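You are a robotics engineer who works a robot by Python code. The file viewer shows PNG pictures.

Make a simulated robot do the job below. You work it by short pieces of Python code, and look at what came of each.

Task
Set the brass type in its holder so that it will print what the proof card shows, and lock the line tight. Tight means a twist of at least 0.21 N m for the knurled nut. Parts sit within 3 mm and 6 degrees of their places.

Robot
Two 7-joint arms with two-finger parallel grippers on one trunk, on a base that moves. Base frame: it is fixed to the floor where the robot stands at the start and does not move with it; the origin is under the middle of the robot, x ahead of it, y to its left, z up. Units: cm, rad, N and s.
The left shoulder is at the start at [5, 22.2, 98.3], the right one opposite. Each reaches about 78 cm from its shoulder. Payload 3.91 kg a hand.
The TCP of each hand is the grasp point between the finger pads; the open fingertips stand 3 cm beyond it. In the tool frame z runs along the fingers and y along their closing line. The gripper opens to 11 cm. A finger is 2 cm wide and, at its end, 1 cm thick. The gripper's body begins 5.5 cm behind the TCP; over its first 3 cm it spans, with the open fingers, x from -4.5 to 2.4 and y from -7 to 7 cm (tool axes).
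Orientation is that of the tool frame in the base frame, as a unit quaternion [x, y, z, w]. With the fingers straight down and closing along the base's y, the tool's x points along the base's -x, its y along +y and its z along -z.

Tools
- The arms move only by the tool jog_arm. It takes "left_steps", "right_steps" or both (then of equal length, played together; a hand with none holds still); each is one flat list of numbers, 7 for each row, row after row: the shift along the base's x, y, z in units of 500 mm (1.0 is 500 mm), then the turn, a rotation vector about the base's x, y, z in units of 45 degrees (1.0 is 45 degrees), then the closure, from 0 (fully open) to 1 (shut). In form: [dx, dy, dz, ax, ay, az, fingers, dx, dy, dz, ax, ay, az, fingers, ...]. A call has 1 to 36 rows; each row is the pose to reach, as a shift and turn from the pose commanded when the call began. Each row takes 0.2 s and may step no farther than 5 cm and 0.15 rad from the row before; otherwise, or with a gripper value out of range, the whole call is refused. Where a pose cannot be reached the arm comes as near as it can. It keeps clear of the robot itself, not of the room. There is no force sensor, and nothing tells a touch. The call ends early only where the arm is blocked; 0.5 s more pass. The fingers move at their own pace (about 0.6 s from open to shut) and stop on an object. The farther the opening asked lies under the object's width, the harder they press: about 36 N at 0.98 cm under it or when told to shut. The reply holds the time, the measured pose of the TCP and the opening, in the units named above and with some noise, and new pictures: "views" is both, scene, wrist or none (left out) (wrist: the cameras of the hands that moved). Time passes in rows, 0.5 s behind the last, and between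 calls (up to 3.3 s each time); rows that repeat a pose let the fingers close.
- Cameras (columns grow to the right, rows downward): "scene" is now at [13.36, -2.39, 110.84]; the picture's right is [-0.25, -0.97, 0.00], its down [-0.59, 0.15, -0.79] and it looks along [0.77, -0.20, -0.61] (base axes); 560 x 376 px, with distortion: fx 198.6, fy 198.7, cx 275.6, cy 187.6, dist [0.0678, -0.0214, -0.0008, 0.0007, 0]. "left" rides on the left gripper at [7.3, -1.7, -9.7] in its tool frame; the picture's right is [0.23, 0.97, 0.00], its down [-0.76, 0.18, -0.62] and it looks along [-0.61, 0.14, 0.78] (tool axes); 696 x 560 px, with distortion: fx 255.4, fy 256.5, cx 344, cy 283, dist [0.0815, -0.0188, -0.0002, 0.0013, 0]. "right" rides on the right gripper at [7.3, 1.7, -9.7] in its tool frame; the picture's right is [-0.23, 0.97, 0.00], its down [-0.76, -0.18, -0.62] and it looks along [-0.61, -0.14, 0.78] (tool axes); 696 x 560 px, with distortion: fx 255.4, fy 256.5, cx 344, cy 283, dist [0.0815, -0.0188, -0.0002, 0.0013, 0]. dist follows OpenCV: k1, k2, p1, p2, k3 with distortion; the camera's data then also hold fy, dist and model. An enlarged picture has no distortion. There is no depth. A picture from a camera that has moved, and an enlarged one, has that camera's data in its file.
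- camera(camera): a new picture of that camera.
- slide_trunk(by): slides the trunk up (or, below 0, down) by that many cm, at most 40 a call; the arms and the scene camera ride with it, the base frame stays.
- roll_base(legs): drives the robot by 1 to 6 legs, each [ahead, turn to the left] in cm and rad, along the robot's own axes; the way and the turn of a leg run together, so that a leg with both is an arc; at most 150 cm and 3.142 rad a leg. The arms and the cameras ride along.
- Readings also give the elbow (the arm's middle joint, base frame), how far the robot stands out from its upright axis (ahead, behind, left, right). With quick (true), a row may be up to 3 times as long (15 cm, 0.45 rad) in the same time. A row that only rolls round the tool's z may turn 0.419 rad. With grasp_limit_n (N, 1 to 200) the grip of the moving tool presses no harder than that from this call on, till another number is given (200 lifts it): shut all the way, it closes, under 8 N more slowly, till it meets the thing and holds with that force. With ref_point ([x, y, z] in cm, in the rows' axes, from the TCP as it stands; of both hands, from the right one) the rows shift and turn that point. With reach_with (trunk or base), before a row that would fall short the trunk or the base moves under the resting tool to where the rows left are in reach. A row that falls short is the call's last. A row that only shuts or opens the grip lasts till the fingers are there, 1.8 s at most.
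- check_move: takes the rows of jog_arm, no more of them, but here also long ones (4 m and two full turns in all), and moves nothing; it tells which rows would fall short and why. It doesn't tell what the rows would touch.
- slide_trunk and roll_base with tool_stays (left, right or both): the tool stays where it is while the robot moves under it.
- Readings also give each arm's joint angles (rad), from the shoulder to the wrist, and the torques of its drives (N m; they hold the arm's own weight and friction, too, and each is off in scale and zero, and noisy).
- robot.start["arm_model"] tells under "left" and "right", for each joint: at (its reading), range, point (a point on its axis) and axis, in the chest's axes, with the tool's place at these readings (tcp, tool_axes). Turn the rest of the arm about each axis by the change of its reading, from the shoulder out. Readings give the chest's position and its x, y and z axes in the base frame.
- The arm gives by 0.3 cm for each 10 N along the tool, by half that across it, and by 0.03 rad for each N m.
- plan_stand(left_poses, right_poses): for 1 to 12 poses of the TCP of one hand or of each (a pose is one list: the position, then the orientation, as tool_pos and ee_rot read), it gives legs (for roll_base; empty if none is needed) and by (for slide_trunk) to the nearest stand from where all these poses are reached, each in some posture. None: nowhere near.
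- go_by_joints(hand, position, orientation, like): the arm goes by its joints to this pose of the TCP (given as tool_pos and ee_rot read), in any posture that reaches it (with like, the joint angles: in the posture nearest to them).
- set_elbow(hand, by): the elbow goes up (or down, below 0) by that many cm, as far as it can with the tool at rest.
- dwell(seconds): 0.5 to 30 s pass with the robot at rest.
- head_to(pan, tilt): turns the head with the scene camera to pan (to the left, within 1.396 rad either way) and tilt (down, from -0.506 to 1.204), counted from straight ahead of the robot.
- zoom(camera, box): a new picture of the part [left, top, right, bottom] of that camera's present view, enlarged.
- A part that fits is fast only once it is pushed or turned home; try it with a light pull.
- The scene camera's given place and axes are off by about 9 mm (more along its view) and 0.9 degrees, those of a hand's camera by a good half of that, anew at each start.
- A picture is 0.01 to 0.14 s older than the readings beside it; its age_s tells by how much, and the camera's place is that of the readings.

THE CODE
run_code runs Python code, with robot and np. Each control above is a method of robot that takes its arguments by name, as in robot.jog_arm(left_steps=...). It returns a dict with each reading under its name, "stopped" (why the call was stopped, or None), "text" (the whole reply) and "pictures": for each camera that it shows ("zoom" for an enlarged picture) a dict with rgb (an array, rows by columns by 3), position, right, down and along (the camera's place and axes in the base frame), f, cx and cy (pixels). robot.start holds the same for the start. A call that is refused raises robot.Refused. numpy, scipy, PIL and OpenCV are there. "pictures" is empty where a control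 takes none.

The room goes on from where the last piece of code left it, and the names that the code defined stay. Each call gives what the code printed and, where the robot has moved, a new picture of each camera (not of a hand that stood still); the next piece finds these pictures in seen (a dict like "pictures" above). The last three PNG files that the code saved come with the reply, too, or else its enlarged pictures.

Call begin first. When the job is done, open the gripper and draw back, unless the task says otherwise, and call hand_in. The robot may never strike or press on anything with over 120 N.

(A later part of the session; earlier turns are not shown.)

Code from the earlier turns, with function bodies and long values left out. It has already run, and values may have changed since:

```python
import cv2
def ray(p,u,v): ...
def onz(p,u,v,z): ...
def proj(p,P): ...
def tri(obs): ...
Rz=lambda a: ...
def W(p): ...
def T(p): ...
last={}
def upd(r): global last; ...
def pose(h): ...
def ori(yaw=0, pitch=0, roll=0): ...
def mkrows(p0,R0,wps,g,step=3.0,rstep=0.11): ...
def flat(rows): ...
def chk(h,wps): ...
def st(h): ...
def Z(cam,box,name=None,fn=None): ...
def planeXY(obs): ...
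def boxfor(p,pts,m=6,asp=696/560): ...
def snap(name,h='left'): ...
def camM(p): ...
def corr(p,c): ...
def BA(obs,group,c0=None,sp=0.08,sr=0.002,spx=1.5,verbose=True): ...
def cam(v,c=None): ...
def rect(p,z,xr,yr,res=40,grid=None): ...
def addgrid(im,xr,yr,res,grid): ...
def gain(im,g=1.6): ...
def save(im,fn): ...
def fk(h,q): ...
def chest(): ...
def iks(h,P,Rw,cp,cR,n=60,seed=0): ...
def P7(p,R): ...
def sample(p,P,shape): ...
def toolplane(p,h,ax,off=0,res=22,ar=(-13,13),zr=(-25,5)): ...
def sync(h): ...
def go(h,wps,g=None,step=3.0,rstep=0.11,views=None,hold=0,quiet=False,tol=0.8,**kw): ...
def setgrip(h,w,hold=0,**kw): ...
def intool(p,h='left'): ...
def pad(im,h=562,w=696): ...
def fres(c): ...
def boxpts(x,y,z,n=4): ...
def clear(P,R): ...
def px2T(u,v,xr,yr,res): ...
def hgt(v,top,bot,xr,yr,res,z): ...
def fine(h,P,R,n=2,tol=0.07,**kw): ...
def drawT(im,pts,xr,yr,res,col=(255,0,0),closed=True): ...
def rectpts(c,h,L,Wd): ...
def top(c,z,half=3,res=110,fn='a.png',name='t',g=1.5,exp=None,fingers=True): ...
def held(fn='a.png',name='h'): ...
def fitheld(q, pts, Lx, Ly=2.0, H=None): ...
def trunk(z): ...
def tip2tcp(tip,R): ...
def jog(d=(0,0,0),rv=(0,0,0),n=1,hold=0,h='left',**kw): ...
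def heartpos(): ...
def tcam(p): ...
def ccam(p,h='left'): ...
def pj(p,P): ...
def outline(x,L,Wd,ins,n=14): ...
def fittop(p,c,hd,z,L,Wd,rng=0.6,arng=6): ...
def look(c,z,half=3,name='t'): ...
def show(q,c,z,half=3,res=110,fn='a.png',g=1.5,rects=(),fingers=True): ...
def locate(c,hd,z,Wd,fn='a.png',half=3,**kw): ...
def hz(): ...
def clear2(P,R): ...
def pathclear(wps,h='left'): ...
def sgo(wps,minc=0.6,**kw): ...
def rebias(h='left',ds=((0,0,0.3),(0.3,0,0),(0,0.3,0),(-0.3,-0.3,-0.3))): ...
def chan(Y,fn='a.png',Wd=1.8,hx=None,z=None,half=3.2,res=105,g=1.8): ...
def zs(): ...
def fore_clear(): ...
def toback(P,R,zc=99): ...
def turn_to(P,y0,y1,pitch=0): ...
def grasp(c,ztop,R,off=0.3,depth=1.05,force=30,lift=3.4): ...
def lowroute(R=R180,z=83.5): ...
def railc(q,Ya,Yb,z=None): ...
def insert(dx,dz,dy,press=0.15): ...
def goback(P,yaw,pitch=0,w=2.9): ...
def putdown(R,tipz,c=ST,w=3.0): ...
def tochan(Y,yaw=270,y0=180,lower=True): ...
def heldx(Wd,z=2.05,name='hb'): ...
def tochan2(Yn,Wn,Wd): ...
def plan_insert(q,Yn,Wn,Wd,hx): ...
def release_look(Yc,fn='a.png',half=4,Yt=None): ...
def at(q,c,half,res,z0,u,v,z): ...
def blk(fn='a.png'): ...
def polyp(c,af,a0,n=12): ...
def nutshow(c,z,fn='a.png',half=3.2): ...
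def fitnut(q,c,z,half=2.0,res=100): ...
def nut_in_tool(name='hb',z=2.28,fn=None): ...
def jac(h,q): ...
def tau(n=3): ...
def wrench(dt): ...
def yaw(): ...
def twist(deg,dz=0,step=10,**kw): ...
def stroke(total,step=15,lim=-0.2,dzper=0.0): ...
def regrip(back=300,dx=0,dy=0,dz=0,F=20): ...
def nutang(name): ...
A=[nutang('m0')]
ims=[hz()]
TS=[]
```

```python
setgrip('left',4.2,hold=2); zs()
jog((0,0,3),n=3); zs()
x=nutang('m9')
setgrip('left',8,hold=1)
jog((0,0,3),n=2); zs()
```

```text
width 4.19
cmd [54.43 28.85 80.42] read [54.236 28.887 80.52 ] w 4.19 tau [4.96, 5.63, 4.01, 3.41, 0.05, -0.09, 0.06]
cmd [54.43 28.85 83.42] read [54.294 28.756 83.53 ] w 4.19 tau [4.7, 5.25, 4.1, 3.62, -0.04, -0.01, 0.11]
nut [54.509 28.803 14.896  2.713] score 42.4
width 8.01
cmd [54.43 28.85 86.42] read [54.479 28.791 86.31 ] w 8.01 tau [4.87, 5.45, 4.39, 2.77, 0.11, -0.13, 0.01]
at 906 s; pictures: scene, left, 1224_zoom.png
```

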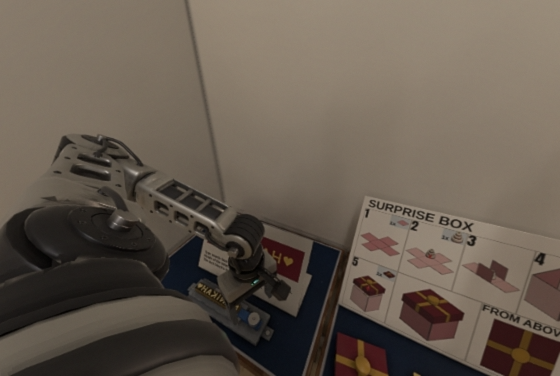

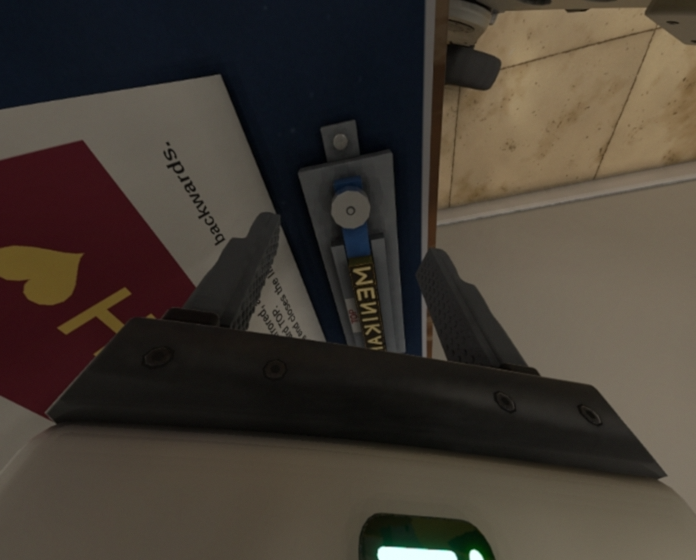

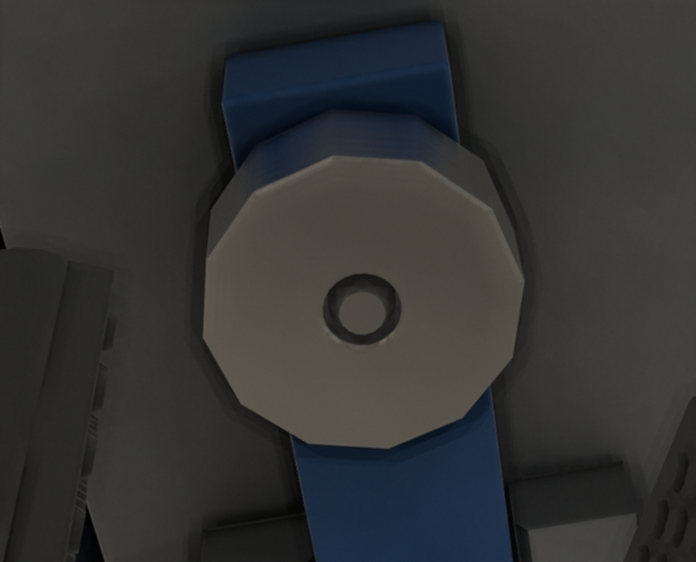

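```python
wps=[((54.0,38,87.5),ori(0,0))]
print(chk('left',wps)[:500])
sgo(wps)
p=ccam(snap('fin'))
save(gain(p['rgb'],1.3),'a.png')
q=ccam(Z('left',boxfor(p,[[54.4+a,38.5+b,78] for a in (-3.5,3.5) for b in (-14,14)],m=0),'finz'))
im=gain(rect(q,78.35,(50.4,58.4),(25,52),50),1.4)
save(np.vstack([im,im[:,::-1]]),'b.png')
```

```text
every row is in reach
clearance back,left,card [29.8 25.8  6.5]
left T [54.033 38.069 87.82 ] ypr [ 0.091  0.035 -0.109] w 8.01 elbow [ 40.61   56.215 124.42 ] q [0.735, 1.932, -1.457, 2.436, -1.95, 0.929, -2.114]
at 908 s; pictures: scene, left, a.png, b.png
```

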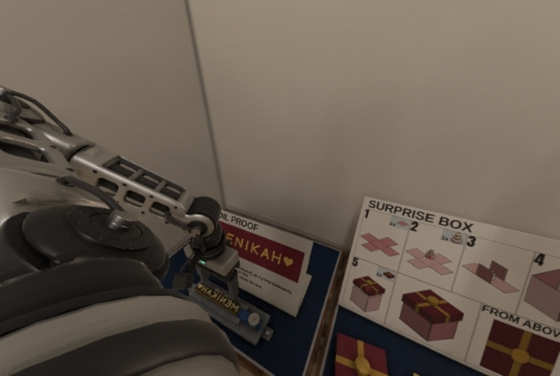

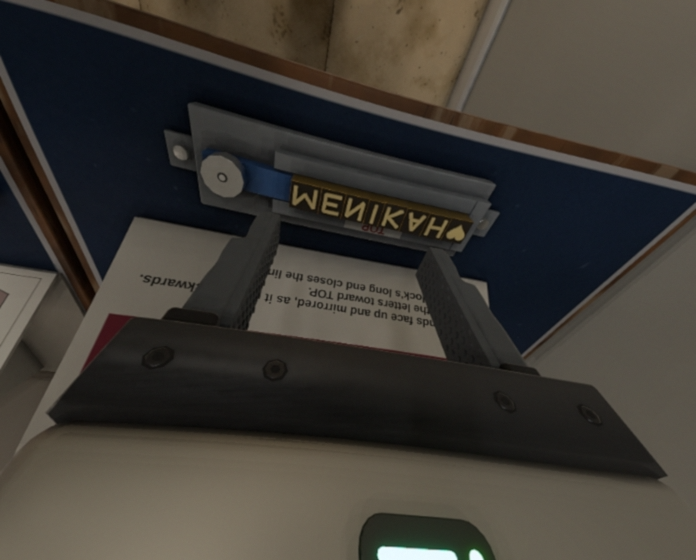

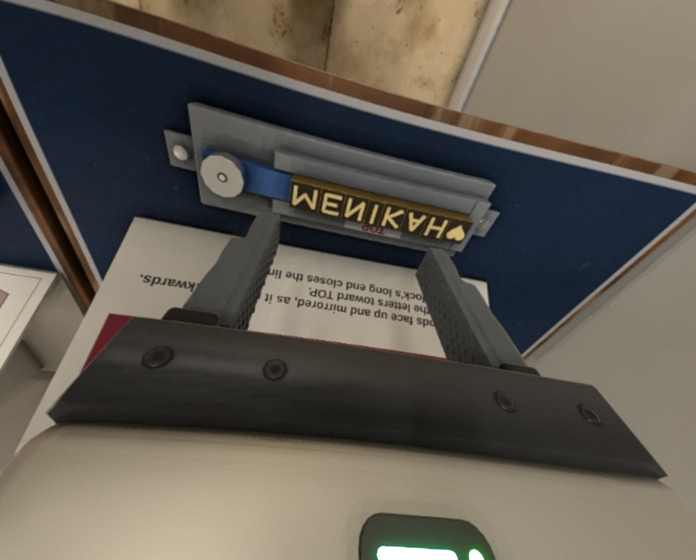

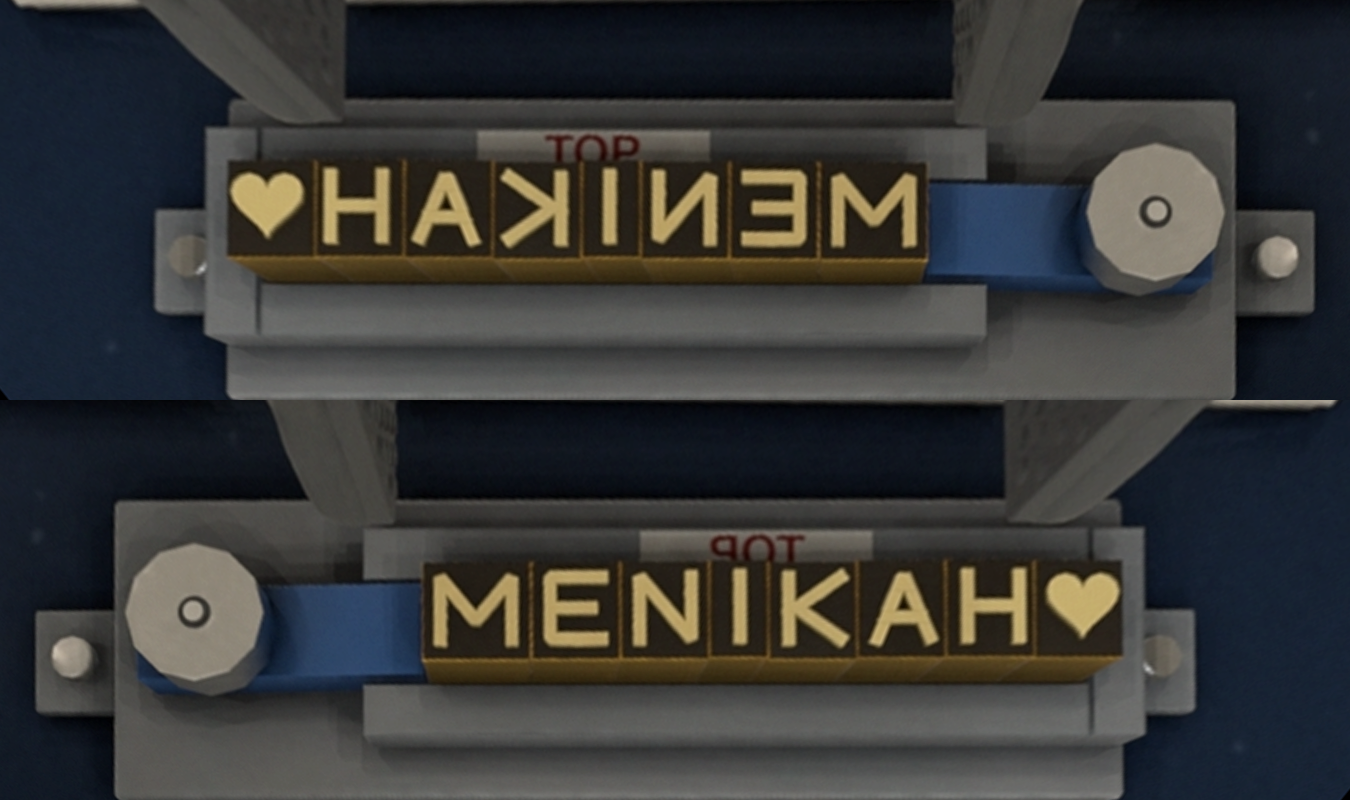

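```python
setgrip('left',11,hold=1)
wps=[((53,42,89.5),ori(80,0)),((52,44,90),ori(160,0))]
print(chk('left',wps)[:400])
sgo(wps)
r=trunk(124); st('left')
p=snap('fin2'); save(gain(p['rgb'],1.3),'a.png')
s=robot.camera(camera='scene')['pictures']['scene']
uv=proj(s,[W((58,38,80))])[0]; print(uv)
save(gain(Z('scene',[uv[0]-85,uv[1]-62,uv[0]+85,min(376,uv[1]+52)])['rgb'],1.5),'b.png')
```

```text
width 10.97
every row is in reach
clearance back,left,card [28.2 19.3  8.8]
left T [51.803 44.05  90.06 ] ypr [160.289  -0.31    0.096] w 10.97 elbow [ 32.243  56.591 126.32 ] q [0.991, 2.194, -1.67, 2.403, -1.787, 0.937, 0.297]
left T [51.932 44.094 90.08 ] ypr [160.187  -0.155   0.048] w 10.97 elbow [ 36.469  56.83  129.71 ] q [0.99, 2.026, -1.861, 2.304, -1.993, 0.805, 0.44]
[231.192 301.24 ]
at 916 s; pictures: scene, right, left, a.png, b.png
```

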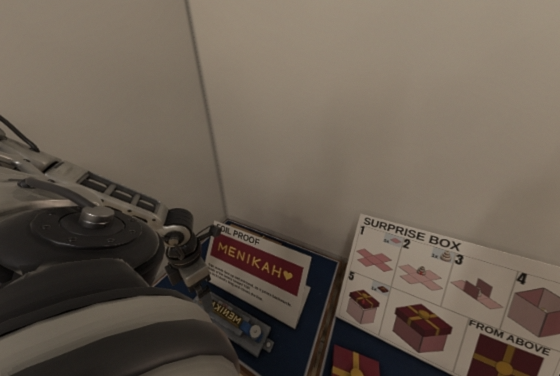

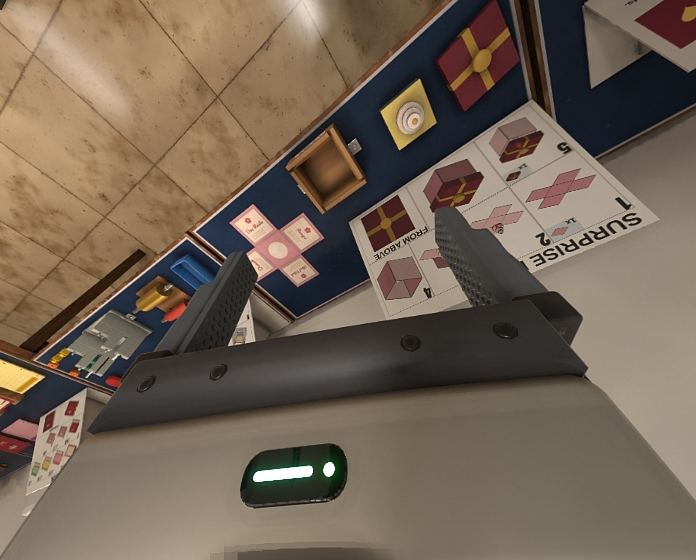

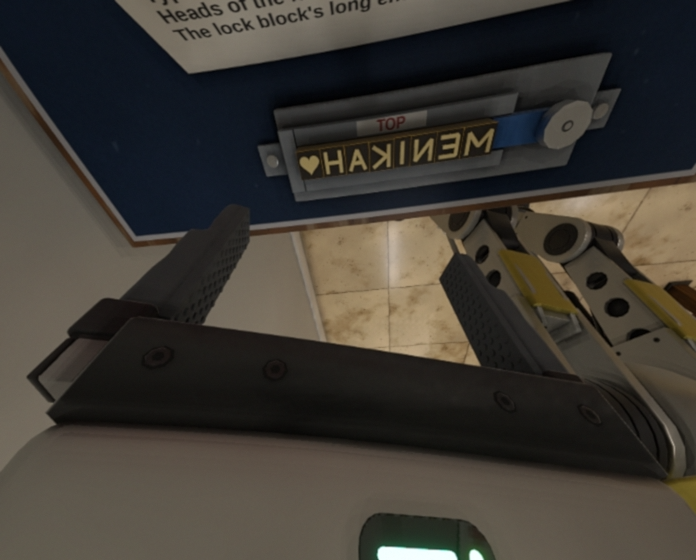

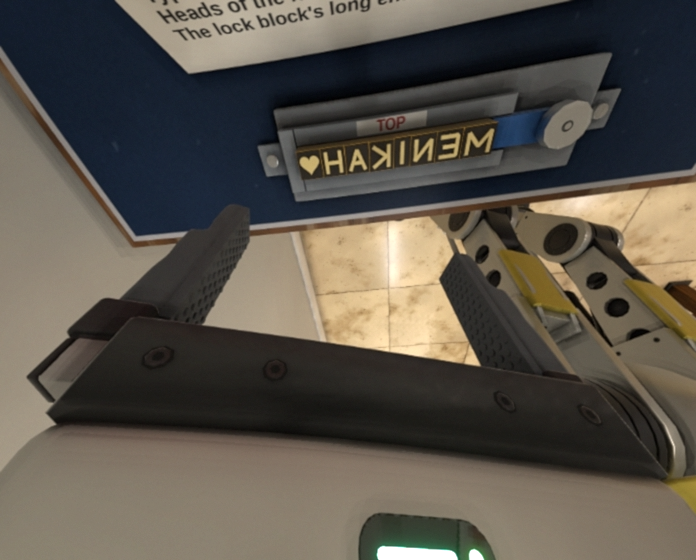

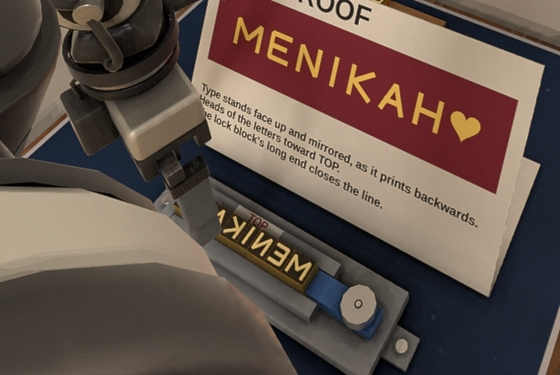

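```python
wps=[((52,46,97),ori(160,0))]
print(chk('left',wps)[:400])
sgo(wps)
upd(robot.dwell(seconds=2))
p=ccam(snap('fin3'))
q=ccam(Z('left',boxfor(p,[[54.4+a,38.5+b,78] for a in (-3.5,3.5) for b in (-14,14)],m=0),'finz'))
save(gain(q['rgb'],1.4),'a.png')
st('left'); st('right')
```

```text
every row is in reach
clearance back,left,card [28.2 17.3 11.2]
left T [51.982 45.762 97.18 ] ypr [160.033  -0.209   0.149] w 10.97 elbow [ 30.776  56.008 133.45 ] q [0.97, 2.257, -1.623, 2.374, -1.689, 0.934, 0.175]
left T [51.973 45.756 97.16 ] ypr [160.187  -0.208   0.149] w 10.97 elbow [ 30.978  55.883 133.02 ] q [0.97, 2.257, -1.625, 2.372, -1.691, 0.934, 0.176]
right T [ 51.044 -19.464 126.77 ] ypr [-21.76    0.1     0.055] w 10.99 elbow [ 32.751 -37.874 133.15 ] q [1.944, 0.695, -1.279, 1.803, -1.133, 1.997, -1.892]
at 919 s; pictures: scene, left, a.png
```

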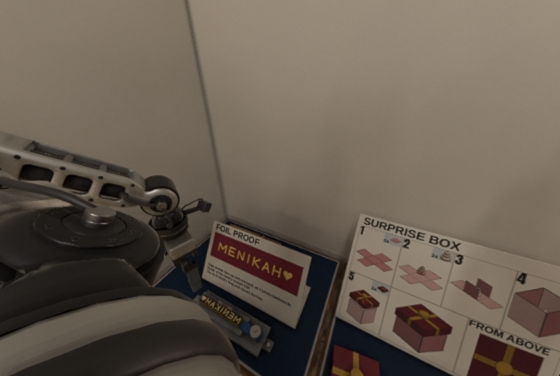

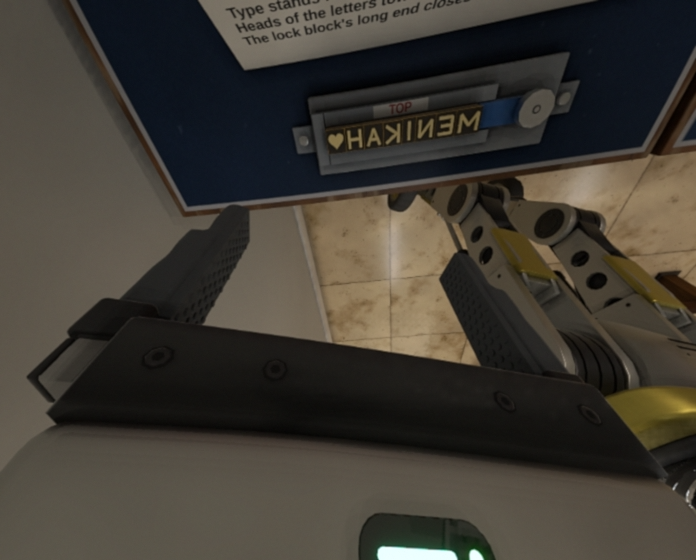

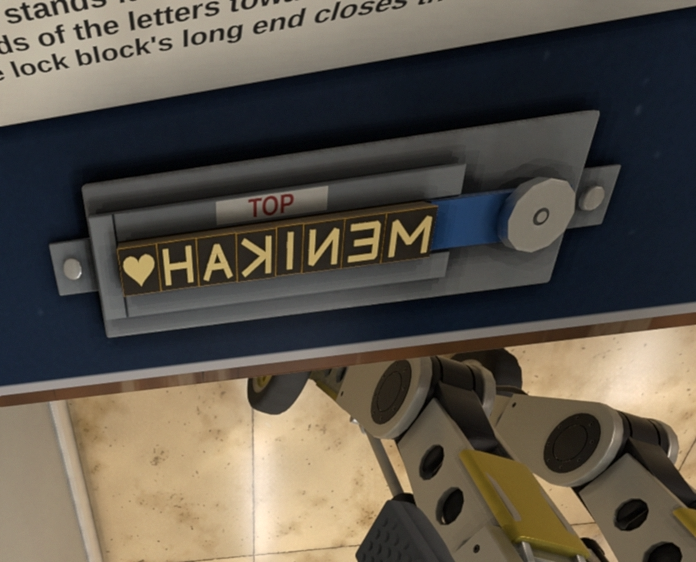

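Request:
hand_in()

```text
Handed in.
```

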